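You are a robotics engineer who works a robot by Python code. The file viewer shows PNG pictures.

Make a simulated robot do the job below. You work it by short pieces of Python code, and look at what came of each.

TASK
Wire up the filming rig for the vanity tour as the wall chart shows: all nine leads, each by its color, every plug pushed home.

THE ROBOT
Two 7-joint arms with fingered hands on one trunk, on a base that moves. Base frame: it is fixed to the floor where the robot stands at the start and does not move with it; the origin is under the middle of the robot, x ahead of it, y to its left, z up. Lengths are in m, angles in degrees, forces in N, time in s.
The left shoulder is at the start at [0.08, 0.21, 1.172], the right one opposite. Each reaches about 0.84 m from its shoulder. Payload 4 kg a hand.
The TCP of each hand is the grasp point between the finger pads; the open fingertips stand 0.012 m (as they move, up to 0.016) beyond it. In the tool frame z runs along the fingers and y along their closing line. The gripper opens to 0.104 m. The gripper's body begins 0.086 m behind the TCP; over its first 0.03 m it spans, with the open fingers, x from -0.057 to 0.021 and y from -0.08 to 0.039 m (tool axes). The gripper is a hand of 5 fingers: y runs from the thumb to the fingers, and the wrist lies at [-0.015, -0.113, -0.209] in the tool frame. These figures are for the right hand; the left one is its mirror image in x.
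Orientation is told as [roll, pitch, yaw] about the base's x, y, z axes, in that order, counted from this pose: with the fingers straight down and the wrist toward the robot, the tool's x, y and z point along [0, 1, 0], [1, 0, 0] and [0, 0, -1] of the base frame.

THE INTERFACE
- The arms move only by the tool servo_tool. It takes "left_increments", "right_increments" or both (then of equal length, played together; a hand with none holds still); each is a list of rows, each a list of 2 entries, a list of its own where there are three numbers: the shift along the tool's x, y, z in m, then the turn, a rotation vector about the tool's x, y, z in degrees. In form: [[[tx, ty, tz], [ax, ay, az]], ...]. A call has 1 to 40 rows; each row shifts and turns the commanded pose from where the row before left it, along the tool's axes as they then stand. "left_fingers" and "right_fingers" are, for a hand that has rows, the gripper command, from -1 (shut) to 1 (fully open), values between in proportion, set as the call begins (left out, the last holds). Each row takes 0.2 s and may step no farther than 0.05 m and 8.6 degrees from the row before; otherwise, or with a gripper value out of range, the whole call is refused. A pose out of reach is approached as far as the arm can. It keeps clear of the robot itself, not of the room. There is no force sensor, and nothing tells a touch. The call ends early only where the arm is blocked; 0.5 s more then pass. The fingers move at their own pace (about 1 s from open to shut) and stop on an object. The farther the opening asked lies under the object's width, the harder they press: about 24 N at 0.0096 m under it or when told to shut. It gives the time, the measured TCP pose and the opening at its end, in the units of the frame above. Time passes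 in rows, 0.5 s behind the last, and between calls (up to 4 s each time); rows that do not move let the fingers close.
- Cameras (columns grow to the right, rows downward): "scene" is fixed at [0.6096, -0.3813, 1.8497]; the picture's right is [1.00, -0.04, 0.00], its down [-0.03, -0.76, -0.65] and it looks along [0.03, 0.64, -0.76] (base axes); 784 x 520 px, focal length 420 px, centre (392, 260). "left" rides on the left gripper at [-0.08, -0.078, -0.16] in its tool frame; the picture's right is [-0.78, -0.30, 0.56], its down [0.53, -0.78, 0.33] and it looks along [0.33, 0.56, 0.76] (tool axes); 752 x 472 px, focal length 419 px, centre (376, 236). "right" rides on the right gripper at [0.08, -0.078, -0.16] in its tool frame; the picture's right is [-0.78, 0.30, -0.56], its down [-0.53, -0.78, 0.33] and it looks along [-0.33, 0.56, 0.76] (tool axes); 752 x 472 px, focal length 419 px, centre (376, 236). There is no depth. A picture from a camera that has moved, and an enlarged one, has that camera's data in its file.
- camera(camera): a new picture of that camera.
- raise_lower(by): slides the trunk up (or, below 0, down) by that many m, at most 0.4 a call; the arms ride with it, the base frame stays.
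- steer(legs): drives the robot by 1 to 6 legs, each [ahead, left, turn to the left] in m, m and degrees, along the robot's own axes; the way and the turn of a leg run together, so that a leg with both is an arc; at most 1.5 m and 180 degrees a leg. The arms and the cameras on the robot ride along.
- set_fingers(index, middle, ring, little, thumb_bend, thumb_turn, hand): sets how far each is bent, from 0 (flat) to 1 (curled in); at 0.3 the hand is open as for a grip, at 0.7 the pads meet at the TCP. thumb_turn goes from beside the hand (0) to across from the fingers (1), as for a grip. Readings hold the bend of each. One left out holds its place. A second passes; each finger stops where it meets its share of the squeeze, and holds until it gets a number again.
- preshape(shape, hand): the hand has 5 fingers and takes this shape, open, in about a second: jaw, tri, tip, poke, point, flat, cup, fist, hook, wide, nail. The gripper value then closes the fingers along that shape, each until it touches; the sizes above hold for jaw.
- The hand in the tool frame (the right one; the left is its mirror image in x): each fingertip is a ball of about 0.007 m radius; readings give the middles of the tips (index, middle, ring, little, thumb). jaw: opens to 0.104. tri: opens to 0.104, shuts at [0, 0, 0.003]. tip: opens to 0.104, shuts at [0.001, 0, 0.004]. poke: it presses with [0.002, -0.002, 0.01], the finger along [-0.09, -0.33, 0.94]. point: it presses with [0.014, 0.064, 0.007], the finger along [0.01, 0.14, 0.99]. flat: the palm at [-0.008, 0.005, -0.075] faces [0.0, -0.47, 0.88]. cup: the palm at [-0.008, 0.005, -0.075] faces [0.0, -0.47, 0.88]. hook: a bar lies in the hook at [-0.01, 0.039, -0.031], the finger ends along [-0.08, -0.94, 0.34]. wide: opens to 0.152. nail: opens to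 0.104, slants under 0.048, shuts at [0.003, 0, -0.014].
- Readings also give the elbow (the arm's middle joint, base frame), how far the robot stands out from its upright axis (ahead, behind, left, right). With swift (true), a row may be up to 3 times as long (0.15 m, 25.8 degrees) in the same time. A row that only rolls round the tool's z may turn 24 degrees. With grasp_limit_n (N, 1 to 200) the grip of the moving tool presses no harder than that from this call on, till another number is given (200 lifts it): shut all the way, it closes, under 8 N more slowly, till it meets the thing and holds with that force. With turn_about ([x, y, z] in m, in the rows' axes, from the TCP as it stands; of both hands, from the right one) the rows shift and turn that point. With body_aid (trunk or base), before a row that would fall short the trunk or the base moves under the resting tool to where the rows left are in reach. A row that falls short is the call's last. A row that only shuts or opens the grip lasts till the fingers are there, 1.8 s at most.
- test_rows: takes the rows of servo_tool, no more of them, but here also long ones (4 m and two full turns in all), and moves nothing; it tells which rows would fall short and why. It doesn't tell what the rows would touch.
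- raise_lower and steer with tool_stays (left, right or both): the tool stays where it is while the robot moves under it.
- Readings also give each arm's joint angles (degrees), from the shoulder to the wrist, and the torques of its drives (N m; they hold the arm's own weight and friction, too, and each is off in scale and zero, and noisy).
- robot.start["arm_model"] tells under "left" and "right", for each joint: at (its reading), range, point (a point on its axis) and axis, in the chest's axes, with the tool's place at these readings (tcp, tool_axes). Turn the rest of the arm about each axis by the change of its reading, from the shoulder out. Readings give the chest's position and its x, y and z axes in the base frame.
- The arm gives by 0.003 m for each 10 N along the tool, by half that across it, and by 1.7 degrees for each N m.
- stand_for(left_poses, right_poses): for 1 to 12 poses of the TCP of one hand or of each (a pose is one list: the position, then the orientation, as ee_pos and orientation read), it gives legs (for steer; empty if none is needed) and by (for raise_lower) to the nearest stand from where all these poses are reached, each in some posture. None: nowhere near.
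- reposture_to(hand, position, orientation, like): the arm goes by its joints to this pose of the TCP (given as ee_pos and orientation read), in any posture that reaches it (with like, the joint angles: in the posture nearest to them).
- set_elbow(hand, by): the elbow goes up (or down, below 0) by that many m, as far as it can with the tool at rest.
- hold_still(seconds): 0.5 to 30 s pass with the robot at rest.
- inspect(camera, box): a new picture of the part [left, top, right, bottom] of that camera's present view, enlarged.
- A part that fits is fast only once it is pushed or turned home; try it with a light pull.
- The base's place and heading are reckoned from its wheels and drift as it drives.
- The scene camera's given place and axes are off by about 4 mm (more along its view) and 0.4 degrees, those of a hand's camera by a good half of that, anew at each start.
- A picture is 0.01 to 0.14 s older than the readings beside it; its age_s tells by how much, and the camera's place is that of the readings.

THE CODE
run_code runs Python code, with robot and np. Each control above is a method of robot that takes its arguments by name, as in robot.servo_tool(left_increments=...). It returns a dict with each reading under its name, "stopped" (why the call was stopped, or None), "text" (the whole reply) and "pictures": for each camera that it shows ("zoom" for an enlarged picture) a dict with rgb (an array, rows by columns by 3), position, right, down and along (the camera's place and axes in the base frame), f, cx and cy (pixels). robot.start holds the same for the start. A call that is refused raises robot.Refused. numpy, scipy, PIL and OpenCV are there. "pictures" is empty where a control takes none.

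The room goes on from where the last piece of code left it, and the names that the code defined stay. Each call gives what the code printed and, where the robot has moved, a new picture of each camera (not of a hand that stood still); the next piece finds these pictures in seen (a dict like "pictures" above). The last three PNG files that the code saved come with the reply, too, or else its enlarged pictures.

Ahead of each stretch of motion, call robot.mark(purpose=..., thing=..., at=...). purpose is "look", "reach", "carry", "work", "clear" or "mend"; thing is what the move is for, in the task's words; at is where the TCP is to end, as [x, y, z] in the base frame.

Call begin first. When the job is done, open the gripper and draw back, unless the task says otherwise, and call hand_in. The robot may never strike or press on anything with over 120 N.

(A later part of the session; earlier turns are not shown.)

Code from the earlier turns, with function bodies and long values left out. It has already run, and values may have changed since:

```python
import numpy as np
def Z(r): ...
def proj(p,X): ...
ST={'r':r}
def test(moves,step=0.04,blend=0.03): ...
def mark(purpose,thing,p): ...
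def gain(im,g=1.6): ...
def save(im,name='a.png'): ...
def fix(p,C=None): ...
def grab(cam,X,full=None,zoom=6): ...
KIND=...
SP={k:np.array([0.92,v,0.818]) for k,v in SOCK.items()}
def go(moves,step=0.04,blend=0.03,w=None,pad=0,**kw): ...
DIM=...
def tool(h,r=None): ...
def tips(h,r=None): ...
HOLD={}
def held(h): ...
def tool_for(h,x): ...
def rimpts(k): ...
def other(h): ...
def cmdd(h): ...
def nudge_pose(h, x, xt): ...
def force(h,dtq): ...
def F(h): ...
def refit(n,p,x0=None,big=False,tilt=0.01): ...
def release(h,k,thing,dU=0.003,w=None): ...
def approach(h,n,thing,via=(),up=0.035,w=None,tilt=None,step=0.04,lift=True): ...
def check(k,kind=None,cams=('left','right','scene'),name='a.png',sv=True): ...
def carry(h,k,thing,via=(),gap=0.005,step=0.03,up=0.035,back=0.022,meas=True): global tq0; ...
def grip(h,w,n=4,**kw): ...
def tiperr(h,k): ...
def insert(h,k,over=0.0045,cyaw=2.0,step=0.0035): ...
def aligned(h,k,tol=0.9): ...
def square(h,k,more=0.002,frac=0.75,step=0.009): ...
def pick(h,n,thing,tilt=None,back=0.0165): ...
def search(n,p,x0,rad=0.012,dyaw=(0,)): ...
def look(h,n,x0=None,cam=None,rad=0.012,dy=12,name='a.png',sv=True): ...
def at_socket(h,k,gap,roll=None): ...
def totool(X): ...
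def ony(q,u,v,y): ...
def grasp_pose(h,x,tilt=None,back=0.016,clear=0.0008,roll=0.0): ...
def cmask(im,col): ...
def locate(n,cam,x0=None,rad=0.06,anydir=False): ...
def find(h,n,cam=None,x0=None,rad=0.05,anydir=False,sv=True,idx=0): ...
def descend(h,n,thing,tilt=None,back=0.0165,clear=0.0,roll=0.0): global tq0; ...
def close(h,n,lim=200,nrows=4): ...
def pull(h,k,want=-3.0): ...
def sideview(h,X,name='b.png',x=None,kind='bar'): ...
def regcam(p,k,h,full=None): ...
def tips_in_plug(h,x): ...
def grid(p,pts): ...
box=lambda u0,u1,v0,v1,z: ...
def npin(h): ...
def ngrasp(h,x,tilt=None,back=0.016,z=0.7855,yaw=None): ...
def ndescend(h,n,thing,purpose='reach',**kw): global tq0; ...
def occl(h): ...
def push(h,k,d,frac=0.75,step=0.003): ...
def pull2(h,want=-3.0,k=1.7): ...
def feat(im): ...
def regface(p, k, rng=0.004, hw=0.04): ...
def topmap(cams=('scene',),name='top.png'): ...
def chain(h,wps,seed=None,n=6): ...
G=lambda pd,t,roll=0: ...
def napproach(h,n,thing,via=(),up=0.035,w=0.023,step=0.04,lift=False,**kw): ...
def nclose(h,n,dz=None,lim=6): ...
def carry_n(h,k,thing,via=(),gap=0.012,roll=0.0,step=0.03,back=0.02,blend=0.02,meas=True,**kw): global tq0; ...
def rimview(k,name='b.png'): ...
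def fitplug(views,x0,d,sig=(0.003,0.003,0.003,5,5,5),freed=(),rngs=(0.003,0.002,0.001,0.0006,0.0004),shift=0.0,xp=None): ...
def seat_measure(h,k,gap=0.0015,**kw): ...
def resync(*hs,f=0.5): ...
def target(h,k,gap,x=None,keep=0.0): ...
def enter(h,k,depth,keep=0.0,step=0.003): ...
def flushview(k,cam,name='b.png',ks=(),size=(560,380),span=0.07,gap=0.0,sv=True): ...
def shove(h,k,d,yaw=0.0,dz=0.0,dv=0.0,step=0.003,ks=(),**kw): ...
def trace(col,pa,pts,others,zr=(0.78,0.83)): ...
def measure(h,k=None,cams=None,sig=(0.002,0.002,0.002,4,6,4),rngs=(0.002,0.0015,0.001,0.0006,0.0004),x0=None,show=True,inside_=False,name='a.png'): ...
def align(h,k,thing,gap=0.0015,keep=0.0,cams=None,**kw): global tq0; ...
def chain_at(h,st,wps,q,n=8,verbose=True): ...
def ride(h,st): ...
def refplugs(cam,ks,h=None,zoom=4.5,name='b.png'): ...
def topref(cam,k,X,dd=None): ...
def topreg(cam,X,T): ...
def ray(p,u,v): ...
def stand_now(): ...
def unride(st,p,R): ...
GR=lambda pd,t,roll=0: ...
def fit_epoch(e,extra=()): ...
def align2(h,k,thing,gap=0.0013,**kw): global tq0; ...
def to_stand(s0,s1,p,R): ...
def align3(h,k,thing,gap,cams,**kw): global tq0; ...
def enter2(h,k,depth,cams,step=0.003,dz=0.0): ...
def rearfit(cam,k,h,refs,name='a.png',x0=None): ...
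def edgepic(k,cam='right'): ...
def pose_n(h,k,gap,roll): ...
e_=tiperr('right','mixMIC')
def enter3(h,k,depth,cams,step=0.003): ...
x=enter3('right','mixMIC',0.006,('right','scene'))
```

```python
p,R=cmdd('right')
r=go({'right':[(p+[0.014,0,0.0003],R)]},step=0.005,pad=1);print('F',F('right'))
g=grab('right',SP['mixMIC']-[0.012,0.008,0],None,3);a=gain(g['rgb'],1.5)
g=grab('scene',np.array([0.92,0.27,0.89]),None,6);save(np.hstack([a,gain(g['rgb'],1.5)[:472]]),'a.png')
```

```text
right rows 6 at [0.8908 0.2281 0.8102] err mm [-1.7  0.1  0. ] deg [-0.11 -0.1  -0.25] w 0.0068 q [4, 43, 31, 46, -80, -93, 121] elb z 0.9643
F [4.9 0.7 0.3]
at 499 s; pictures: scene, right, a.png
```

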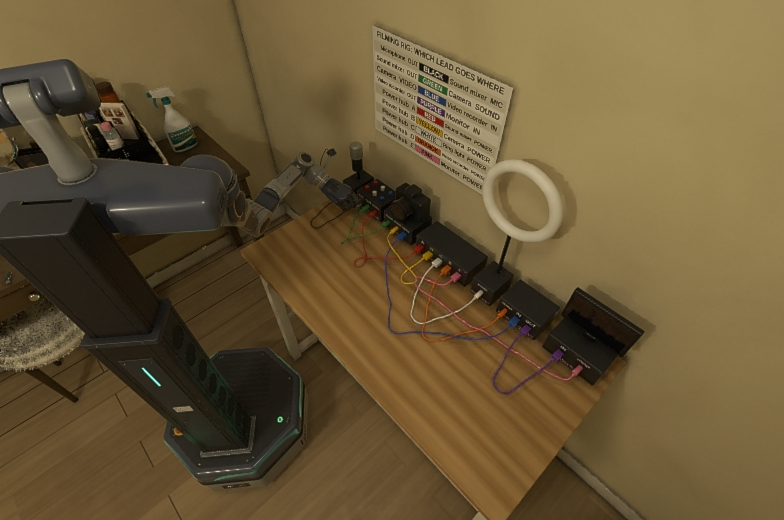

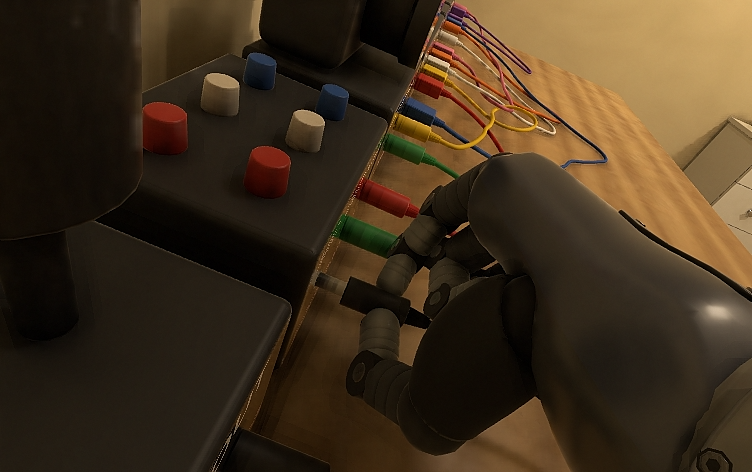

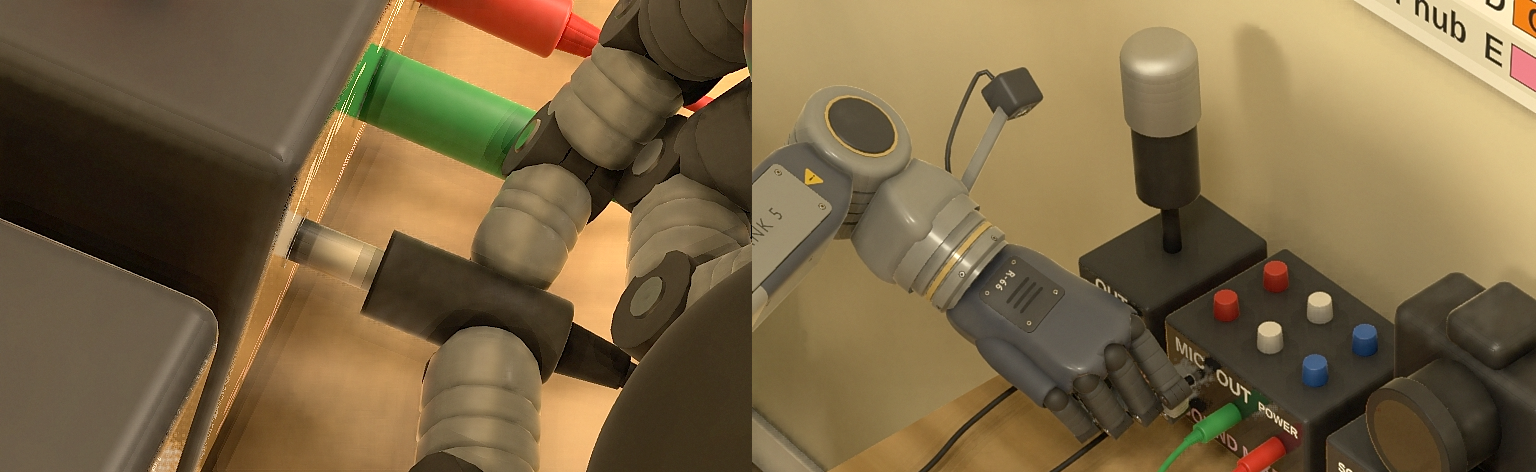

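```python
p,R=cmdd('right')
print(p, F('right'))
mark('work','black plug into mixer MIC',p+[0.0165,0,0])
r=go({'right':[(p+[0.0165,0,0],R)]},step=0.003,pad=1,w={'right':0.0},grasp_limit_n=200)
print(cmdd('right')[0], tool('right')[0], F('right'))
```

```text
[0.8925 0.228  0.8102] [4.9 0.7 0.3]
right rows 9 at [0.9046 0.2276 0.8096] err mm [-4.4 -0.4 -0.6] deg [-0.21 -0.1  -0.25] w 0.006 q [7, 46, 31, 41, -80, -92, 123] elb z 0.9725
[0.909  0.228  0.8102] [0.9046 0.2276 0.8096] [12.2 -0.1  0.3]
at 501 s; pictures: scene, right
```

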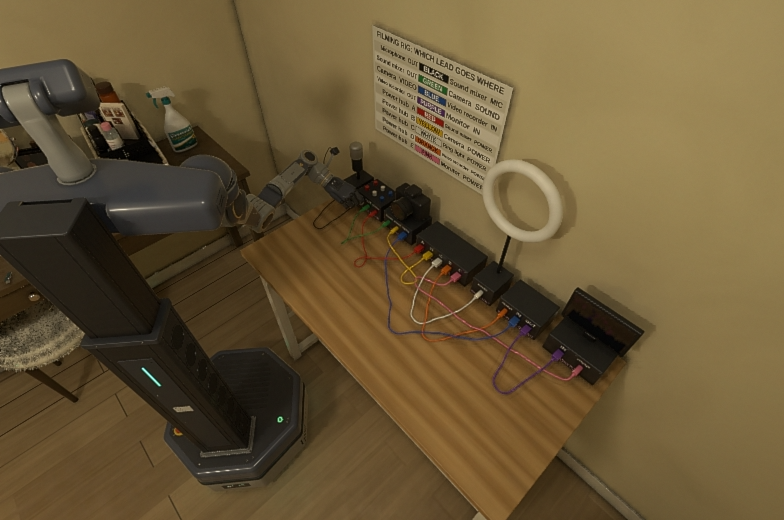

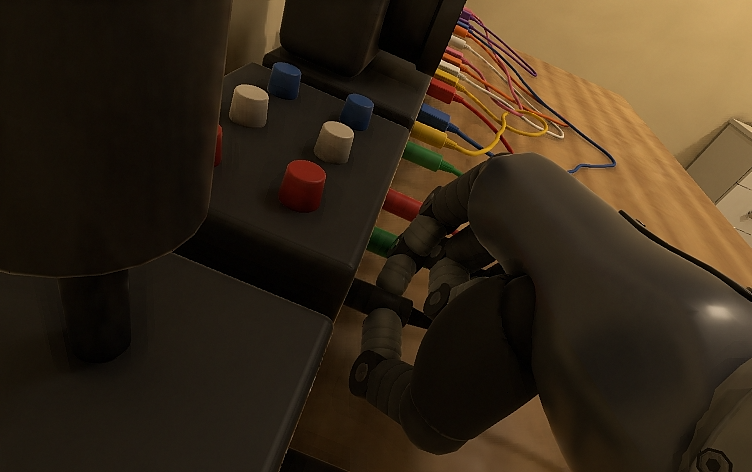

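```python
g=grab('right',SP['mixMIC']-[0.012,0,0],None,4)
save(gain(g['rgb'],2.5),'a.png')
e,pos=edgepic('mixMIC');print(pos)
save(gain(e,1.6),'b.png')
g=grab('scene',SP['mixMIC']-[0.012,0,0],None,8)
save(gain(g['rgb'],2.0),'c.png')
```

```text
[0.9226 0.3574 0.9479]
at 501 s; pictures: a.png, b.png, c.png
```

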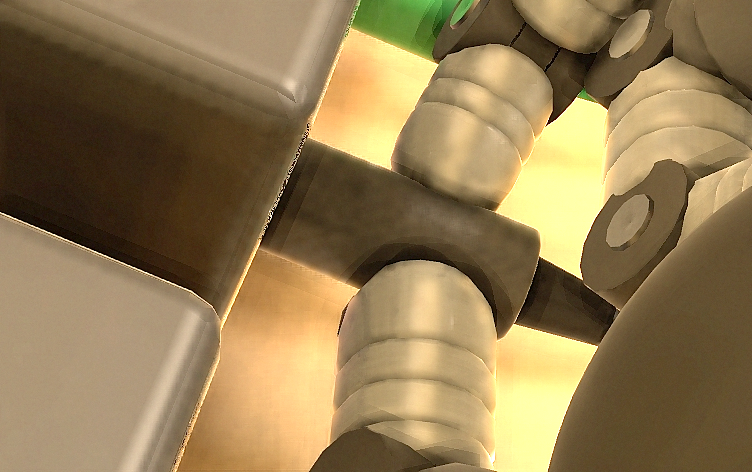

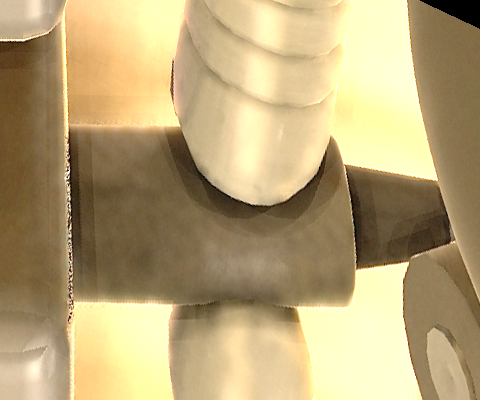

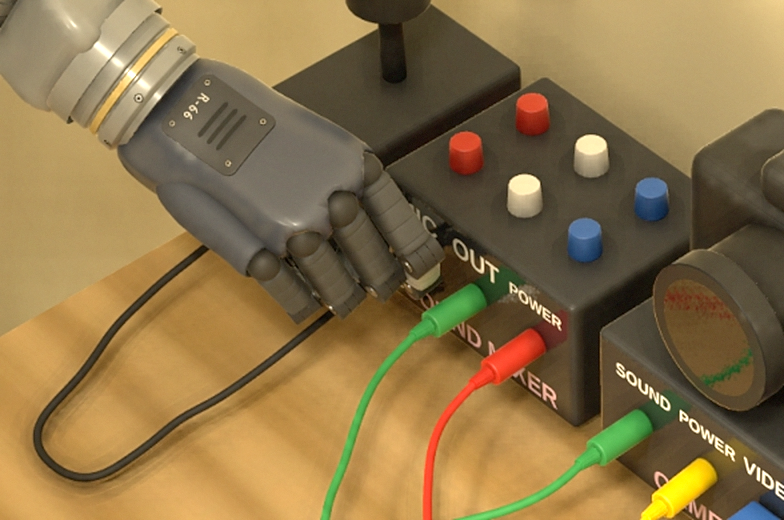

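```python
print(DIM, HOLD.keys(), KIND['mixMIC'])
mark('work','light pull on black plug in mixer MIC',tool('right')[0])
pull2('right',-3.5,1.9)
e,pos=edgepic('mixMIC');print(pos, tool('right')[0])
save(gain(e,1.6),'b.png')
```

```text
{'usb': {'L': 0.028, 'W': 0.019, 'H': 0.0129, 'r': 0.002, 'tl': 0.009, 'tw': 0.012, 'th': 0.0045, 'c': 0.0012, 'cl': 0.002}, 'hdmi': {'L': 0.028, 'W': 0.019, 'H': 0.0129, 'r': 0.002, 'tl': 0.009, 'tw': 0.014, 'th': 0.0045, 'c': 0.0012, 'cl': 0.002}, 'bar': {'L': 0.028, 'W': 0.013, 'r': 0.0008, 'tl': 0.009, 'tw': 0.0055, 'c': 0.0012, 'cl': 0.002}, 'jack': {'L': 0.028, 'W': 0.013, 'r': 0.0008, 'tl': 0.0135, 'tw': 0.0035, 'c': 0.001, 'cl': 0.0015}, 'big': {'L': 0.028, 'W': 0.013, 'r': 0.0008, 'tl': 0.0295, 'tw': 0.00635, 'c': 0.0012, 'cl': 0.002}} dict_keys(['right']) big
right rows 5 at [0.9022 0.2275 0.8097] err mm [ 1.5 -0.6 -0.5] deg [-0.01 -0.19 -0.12] w 0.0054 q [6, 45, 31, 43, -80, -92, 122] elb z 0.9684
pull F [-2.8 -0.9  1.6]
[0.9204 0.3577 0.9488] [0.9022 0.2275 0.8097]
at 502 s; pictures: scene, b.png
```

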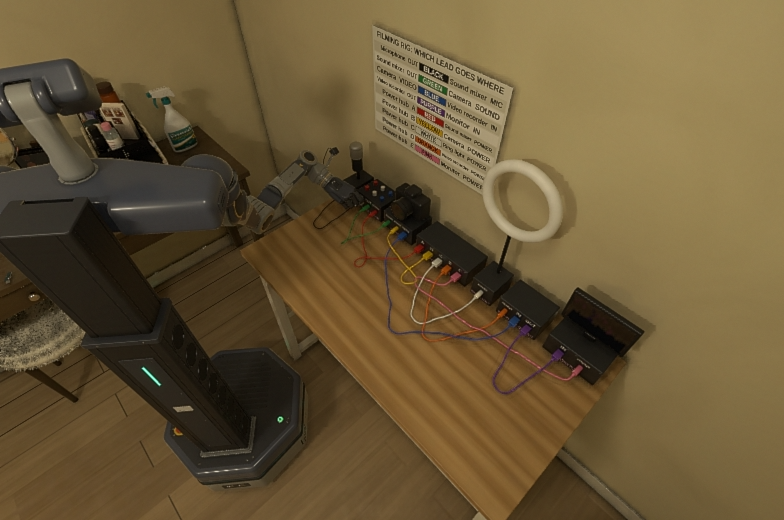

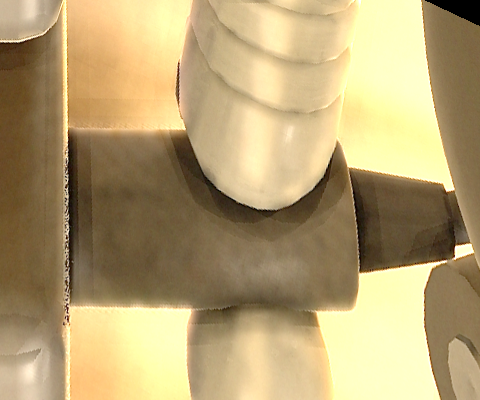

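```python
r=release('right','mixMIC','black plug in mixer MIC',dU=0.002,w=0.022)
p,R=cmdd('right');print(p,R, F('right'))
print(tips('right'))
print(tool('left'))
```

```text
right rows 1 at [0.9025 0.2284 0.81  ] err mm [-0.2  0.4 -0.2] deg [-0.01 -0.19 -0.12] w 0.0232 q [6, 45, 31, 42, -80, -92, 122] elb z 0.9701
[0.9027 0.228  0.8102] [[ 0.9324  0.0142  0.3612]
 [ 0.1301 -0.9455 -0.2986]
 [ 0.3372  0.3254 -0.8834]] [-0.6  0.4  0.5]
[[0.8995 0.2155 0.8291]
 [0.8765 0.2476 0.8524]
 [0.857  0.2501 0.8531]
 [0.8435 0.2507 0.8547]
 [0.8999 0.2506 0.818 ]]
(array([0.3343, 0.6509, 0.9109]), array([[-0.8631, -0.0518,  0.5024],
       [-0.0457,  0.9987,  0.0246],
       [-0.503 , -0.0017, -0.8643]]))
at 503 s; pictures: scene, right
```

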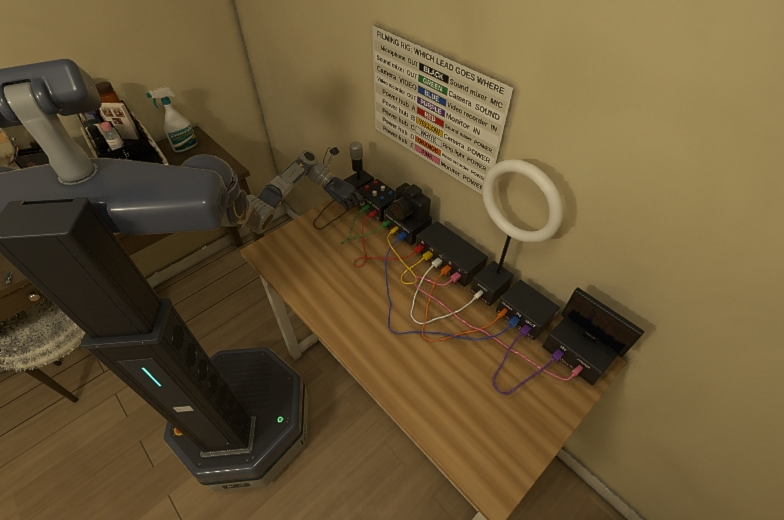

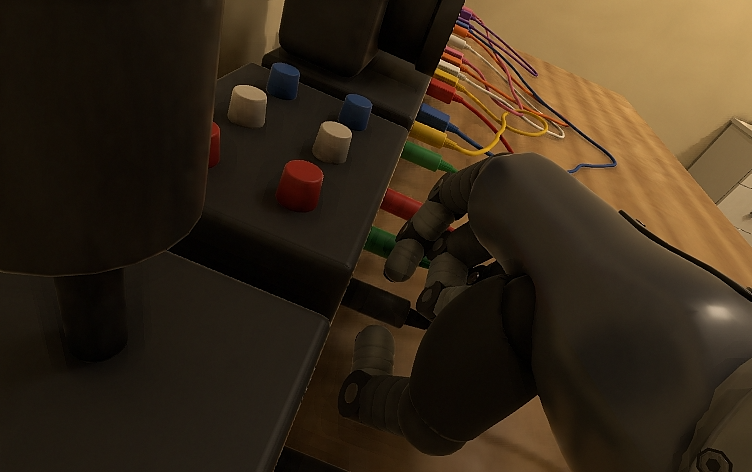

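```python
p,R=cmdd('right')
wps=[(p+[-0.012,0.003,0.028],R),(p+[-0.05,0.0,0.07],R),(np.array([0.77,0.20,0.95]),R)]
chain('right',wps)
test({'right':wps},step=0.03,blend=0.02)
print(SP['mic'],SP['mixMIC'], ST['r']['left_width'])
```

```text
[0.891 0.231 0.838] [  3.  44.  31.  49. -80. -95. 117.] 0.0001 elb [0.53 0.27 0.97] wr [0.8  0.4  0.98]
[0.853 0.228 0.88 ] [  -3.   40.   31.   65.  -80. -101.  108.] 0.0002 elb [0.5  0.27 0.95] wr [0.76 0.4  1.02]
[0.77 0.2  0.95] [ -12.   31.   29.   93.  -83. -113.   91.] 0.0 elb [0.46 0.25 0.93] wr [0.68 0.37 1.09]
10 rows: every row is in reach
right fingertips at the last pose, as now bent (base frame): [[0.456, 0.641, 0.968], [0.418, 0.65, 0.991], [0.401, 0.64, 0.992], [0.391, 0.631, 0.994], [0.432, 0.668, 0.957]]
[0.92   0.3088 0.8197] [0.92   0.2338 0.8197] 0.0253
at 503 s; pictures: scene
```

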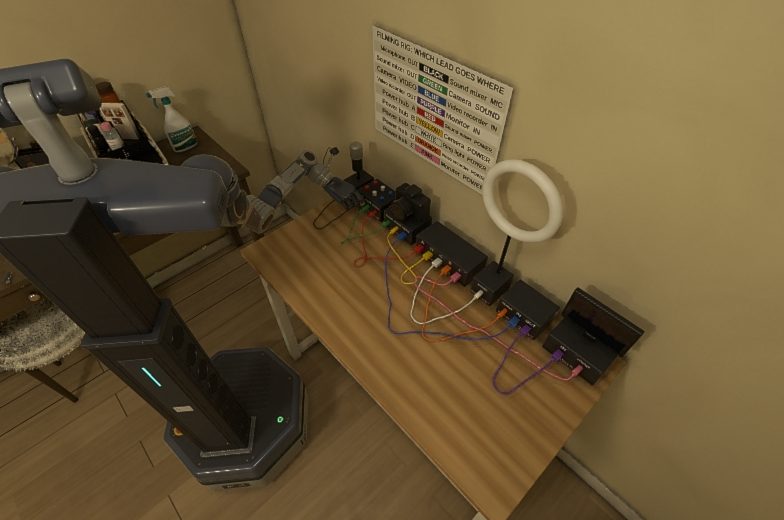

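```python
mark('clear','filming rig',wps[-1][0])
r=go({'right':wps[:2]},step=0.025,blend=0.015)
pl,Rl=cmdd('left')
r=go({'right':wps[2:],'left':[(pl+[0,-0.015,0.01],Rl)]},step=0.035,w={'right':0.104,'left':0.104},pad=1)
print(r['left_width'],r['right_width'])
```

```text
right rows 6 at [0.8524 0.2284 0.879 ] err mm [-0.3  0.4 -1.2] deg [-0.01 -0.19 -0.02] w 0.0221 q [-4, 39, 32, 66, -80, -101, 108] elb z 0.9508
right rows 6 at [0.7679 0.1994 0.9485] err mm [-2.1 -0.6 -1.5] deg [-0.01 -0.19 -0.12] w 0.1042 q [-20, 34, 41, 94, -88, -107, 91] elb z 0.9384
left rows 6 at [0.3331 0.6353 0.9208] err mm [-1.  -1.2  0.4] deg [-0.01  0.1   0.  ] w 0.0969 q [-17, 0, 9, 128, -11, -82, 56] elb z 0.8953
0.0969 0.1042
at 507 s; pictures: scene, right, left
```

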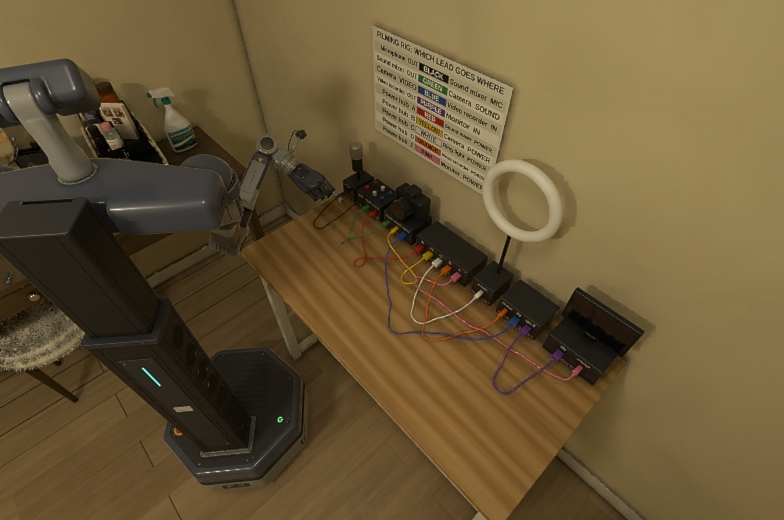

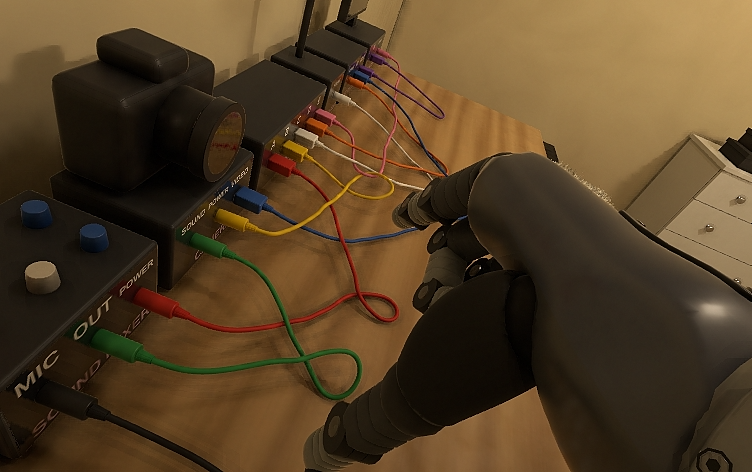

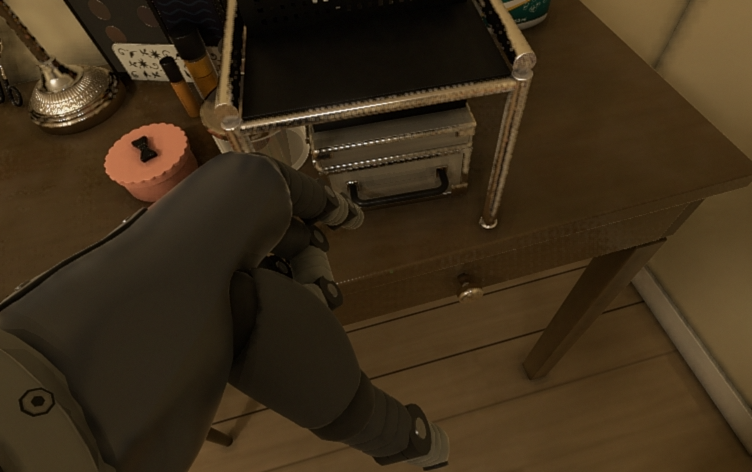

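```python
def zz(box,g=1.6):
    return gain(Z(robot.inspect(camera='scene',box=box))['rgb'],g)
save(zz([320,165,451,252]),'a.png')
save(zz([390,222,521,309]),'b.png')
save(zz([478,292,618,385]),'c.png')
```

```text
at 510 s; pictures: a.png, b.png, c.png
```

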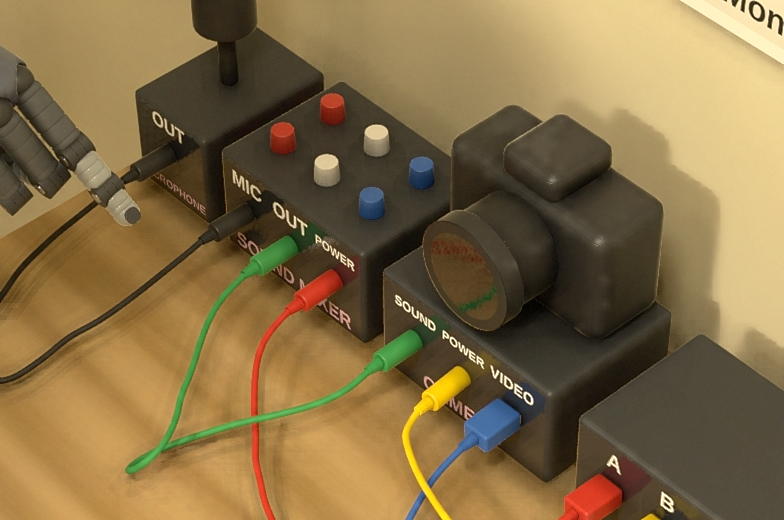

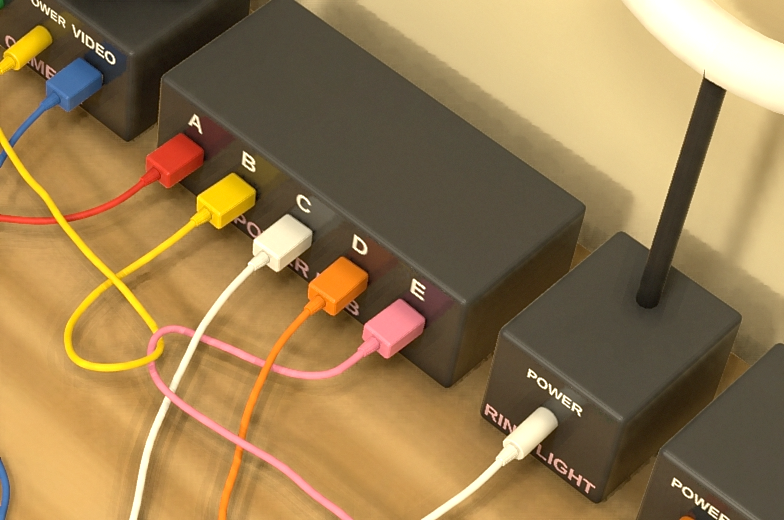

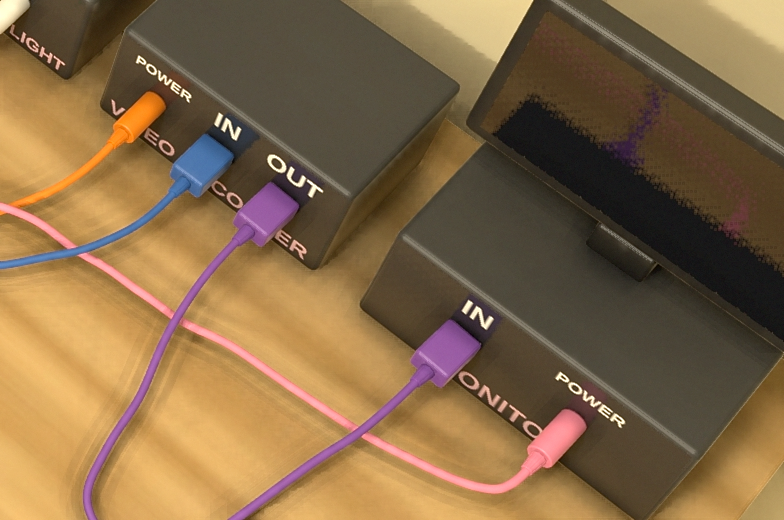

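```python
ims=[]
for k in SP:
    try:
        ims.append(check(k,cams=('scene',),sv=False))
    except Exception as e: print(k,e)
while len(ims)%5: ims.append(np.zeros_like(ims[0]))
sheet=np.vstack([np.hstack(ims[i:i+5]) for i in range(0,len(ims),5)])
save(sheet,'a.png')
save(zz([340,20,600,192],1.3),'b.png')
save(zz([290,170,650,410],1.4),'c.png')
```

```text
mic gap mm -0.98 angles [1.  0.7 1.4] [(63, 52)]
mixMIC gap mm -0.91 angles [-0.4 -0.6  1.3] [(65, 47)]
mixOUT gap mm -0.4 angles [0.7 0.5 0. ] [(65, 65)]
mixPWR gap mm -0.13 angles [ 1.8  1.4 -0.6] [(65, 65)]
camSND gap mm -0.28 angles [ 0.7  0.3 -0.2] [(64, 64)]
camPWR gap mm -0.39 angles [3.5 2.2 0. ] [(63, 63)]
camVID gap mm 0.67 angles [1.2 1.5 0.1] [(80, 80)]
A gap mm 0.18 angles [-1.  -0.1 -0.4] [(80, 80)]
B gap mm 0.56 angles [-2.8  0.6 -0.7] [(80, 80)]
C gap mm -0.16 angles [ 0.4  0.7 -1.8] [(78, 78)]
D gap mm 0.17 angles [ 1.4  1.  -2.3] [(78, 78)]
E gap mm 0.18 angles [-2.5  0.6 -1.3] [(81, 81)]
ring gap mm 0.16 angles [ 1.5  0.3 -1.1] [(62, 62)]
recPWR gap mm -0.25 angles [ 1.3  0.3 -0.1] [(61, 61)]
recIN gap mm -0.22 angles [0.1 1.3 0.3] [(78, 78)]
recOUT gap mm -0.19 angles [ 0.2 -1.2 10.8] [(79, 60)]
monIN gap mm 0.28 angles [-2.6 -0.4  3.2] [(80, 78)]
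monPWR gap mm 0.56 angles [-2.2 -0.2  0.9] [(62, 62)]
at 528 s; pictures: a.png, b.png, c.png
```

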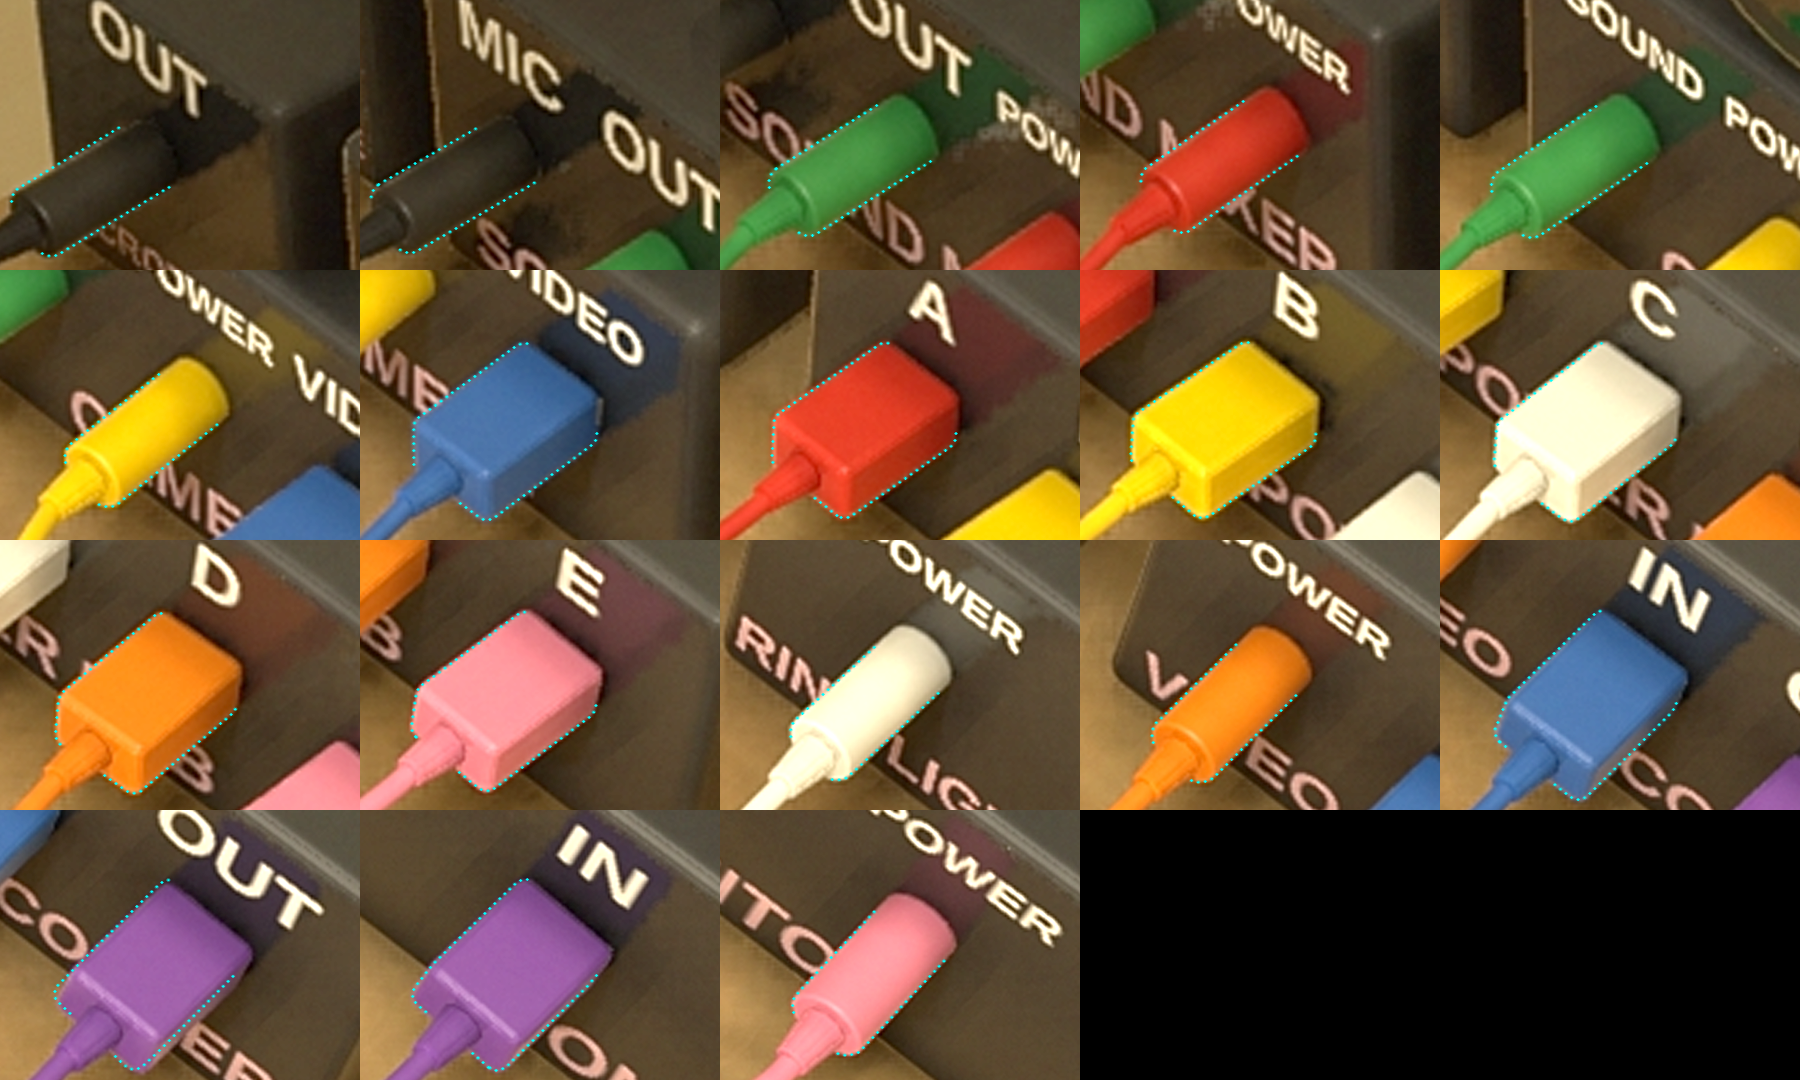

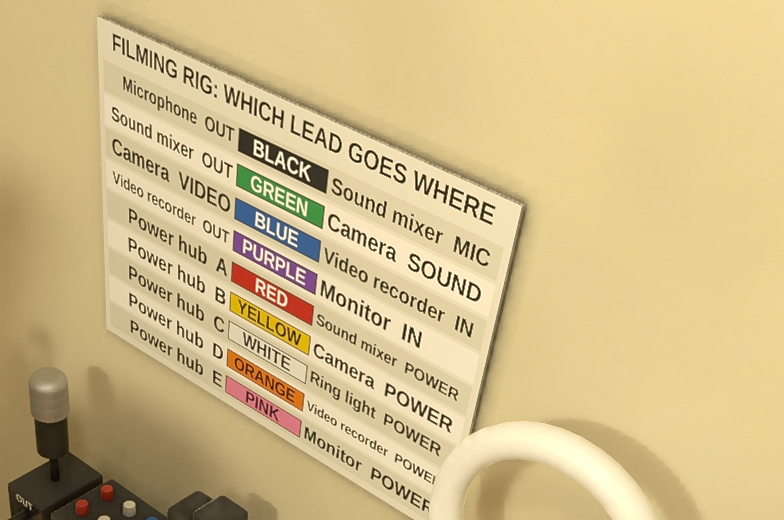

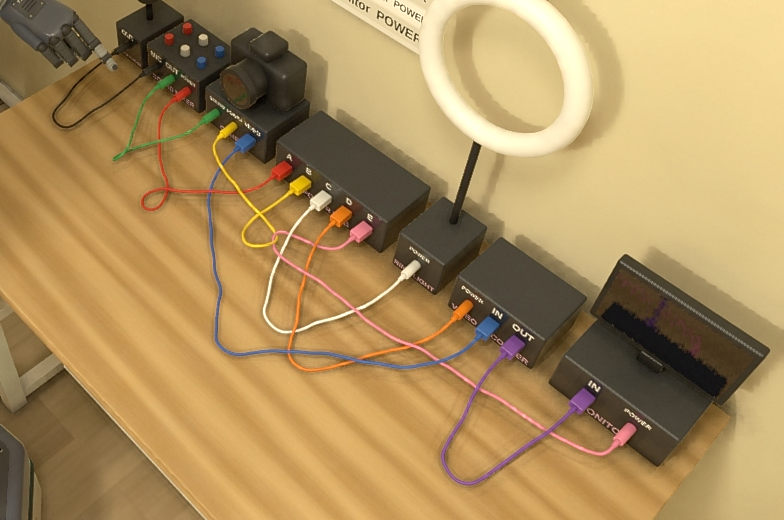

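```python
import cv2
def crop(cam,k,zoom=6,half=0.022):
    g=grab(cam,SP[k]-[0.008,0,0],None,zoom)
    if g is None:return np.zeros((360,480,3),np.uint8)
    q=fix(g);u,v=proj(q,SP[k]-[0.008,0,0]);dist=np.linalg.norm(SP[k]-q['position']);s=q['f']*half/dist
    M=np.array([[240/s,0,240-u*240/s],[0,240/s,180-v*240/s]])
    return gain(cv2.warpAffine(g['rgb'],M,(480,360),flags=cv2.INTER_CUBIC),1.8)
save(np.vstack([np.hstack([crop('scene',k) for k in ('camVID','recIN','monIN')]),np.hstack([crop('right',k) for k in ('camVID','B','A')])]),'a.png')
```

```text
at 532 s; pictures: a.png
```

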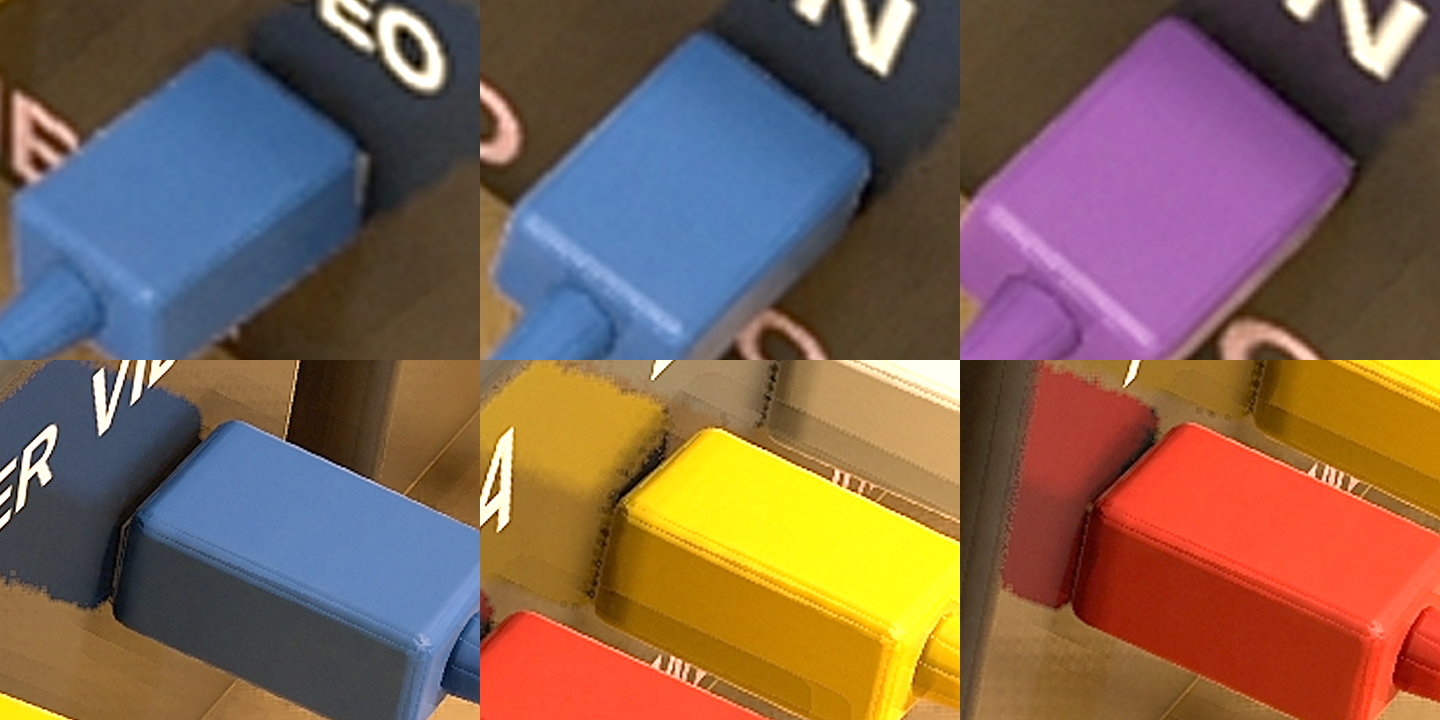

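Request:
hand_in()

```text
Handed in.
```

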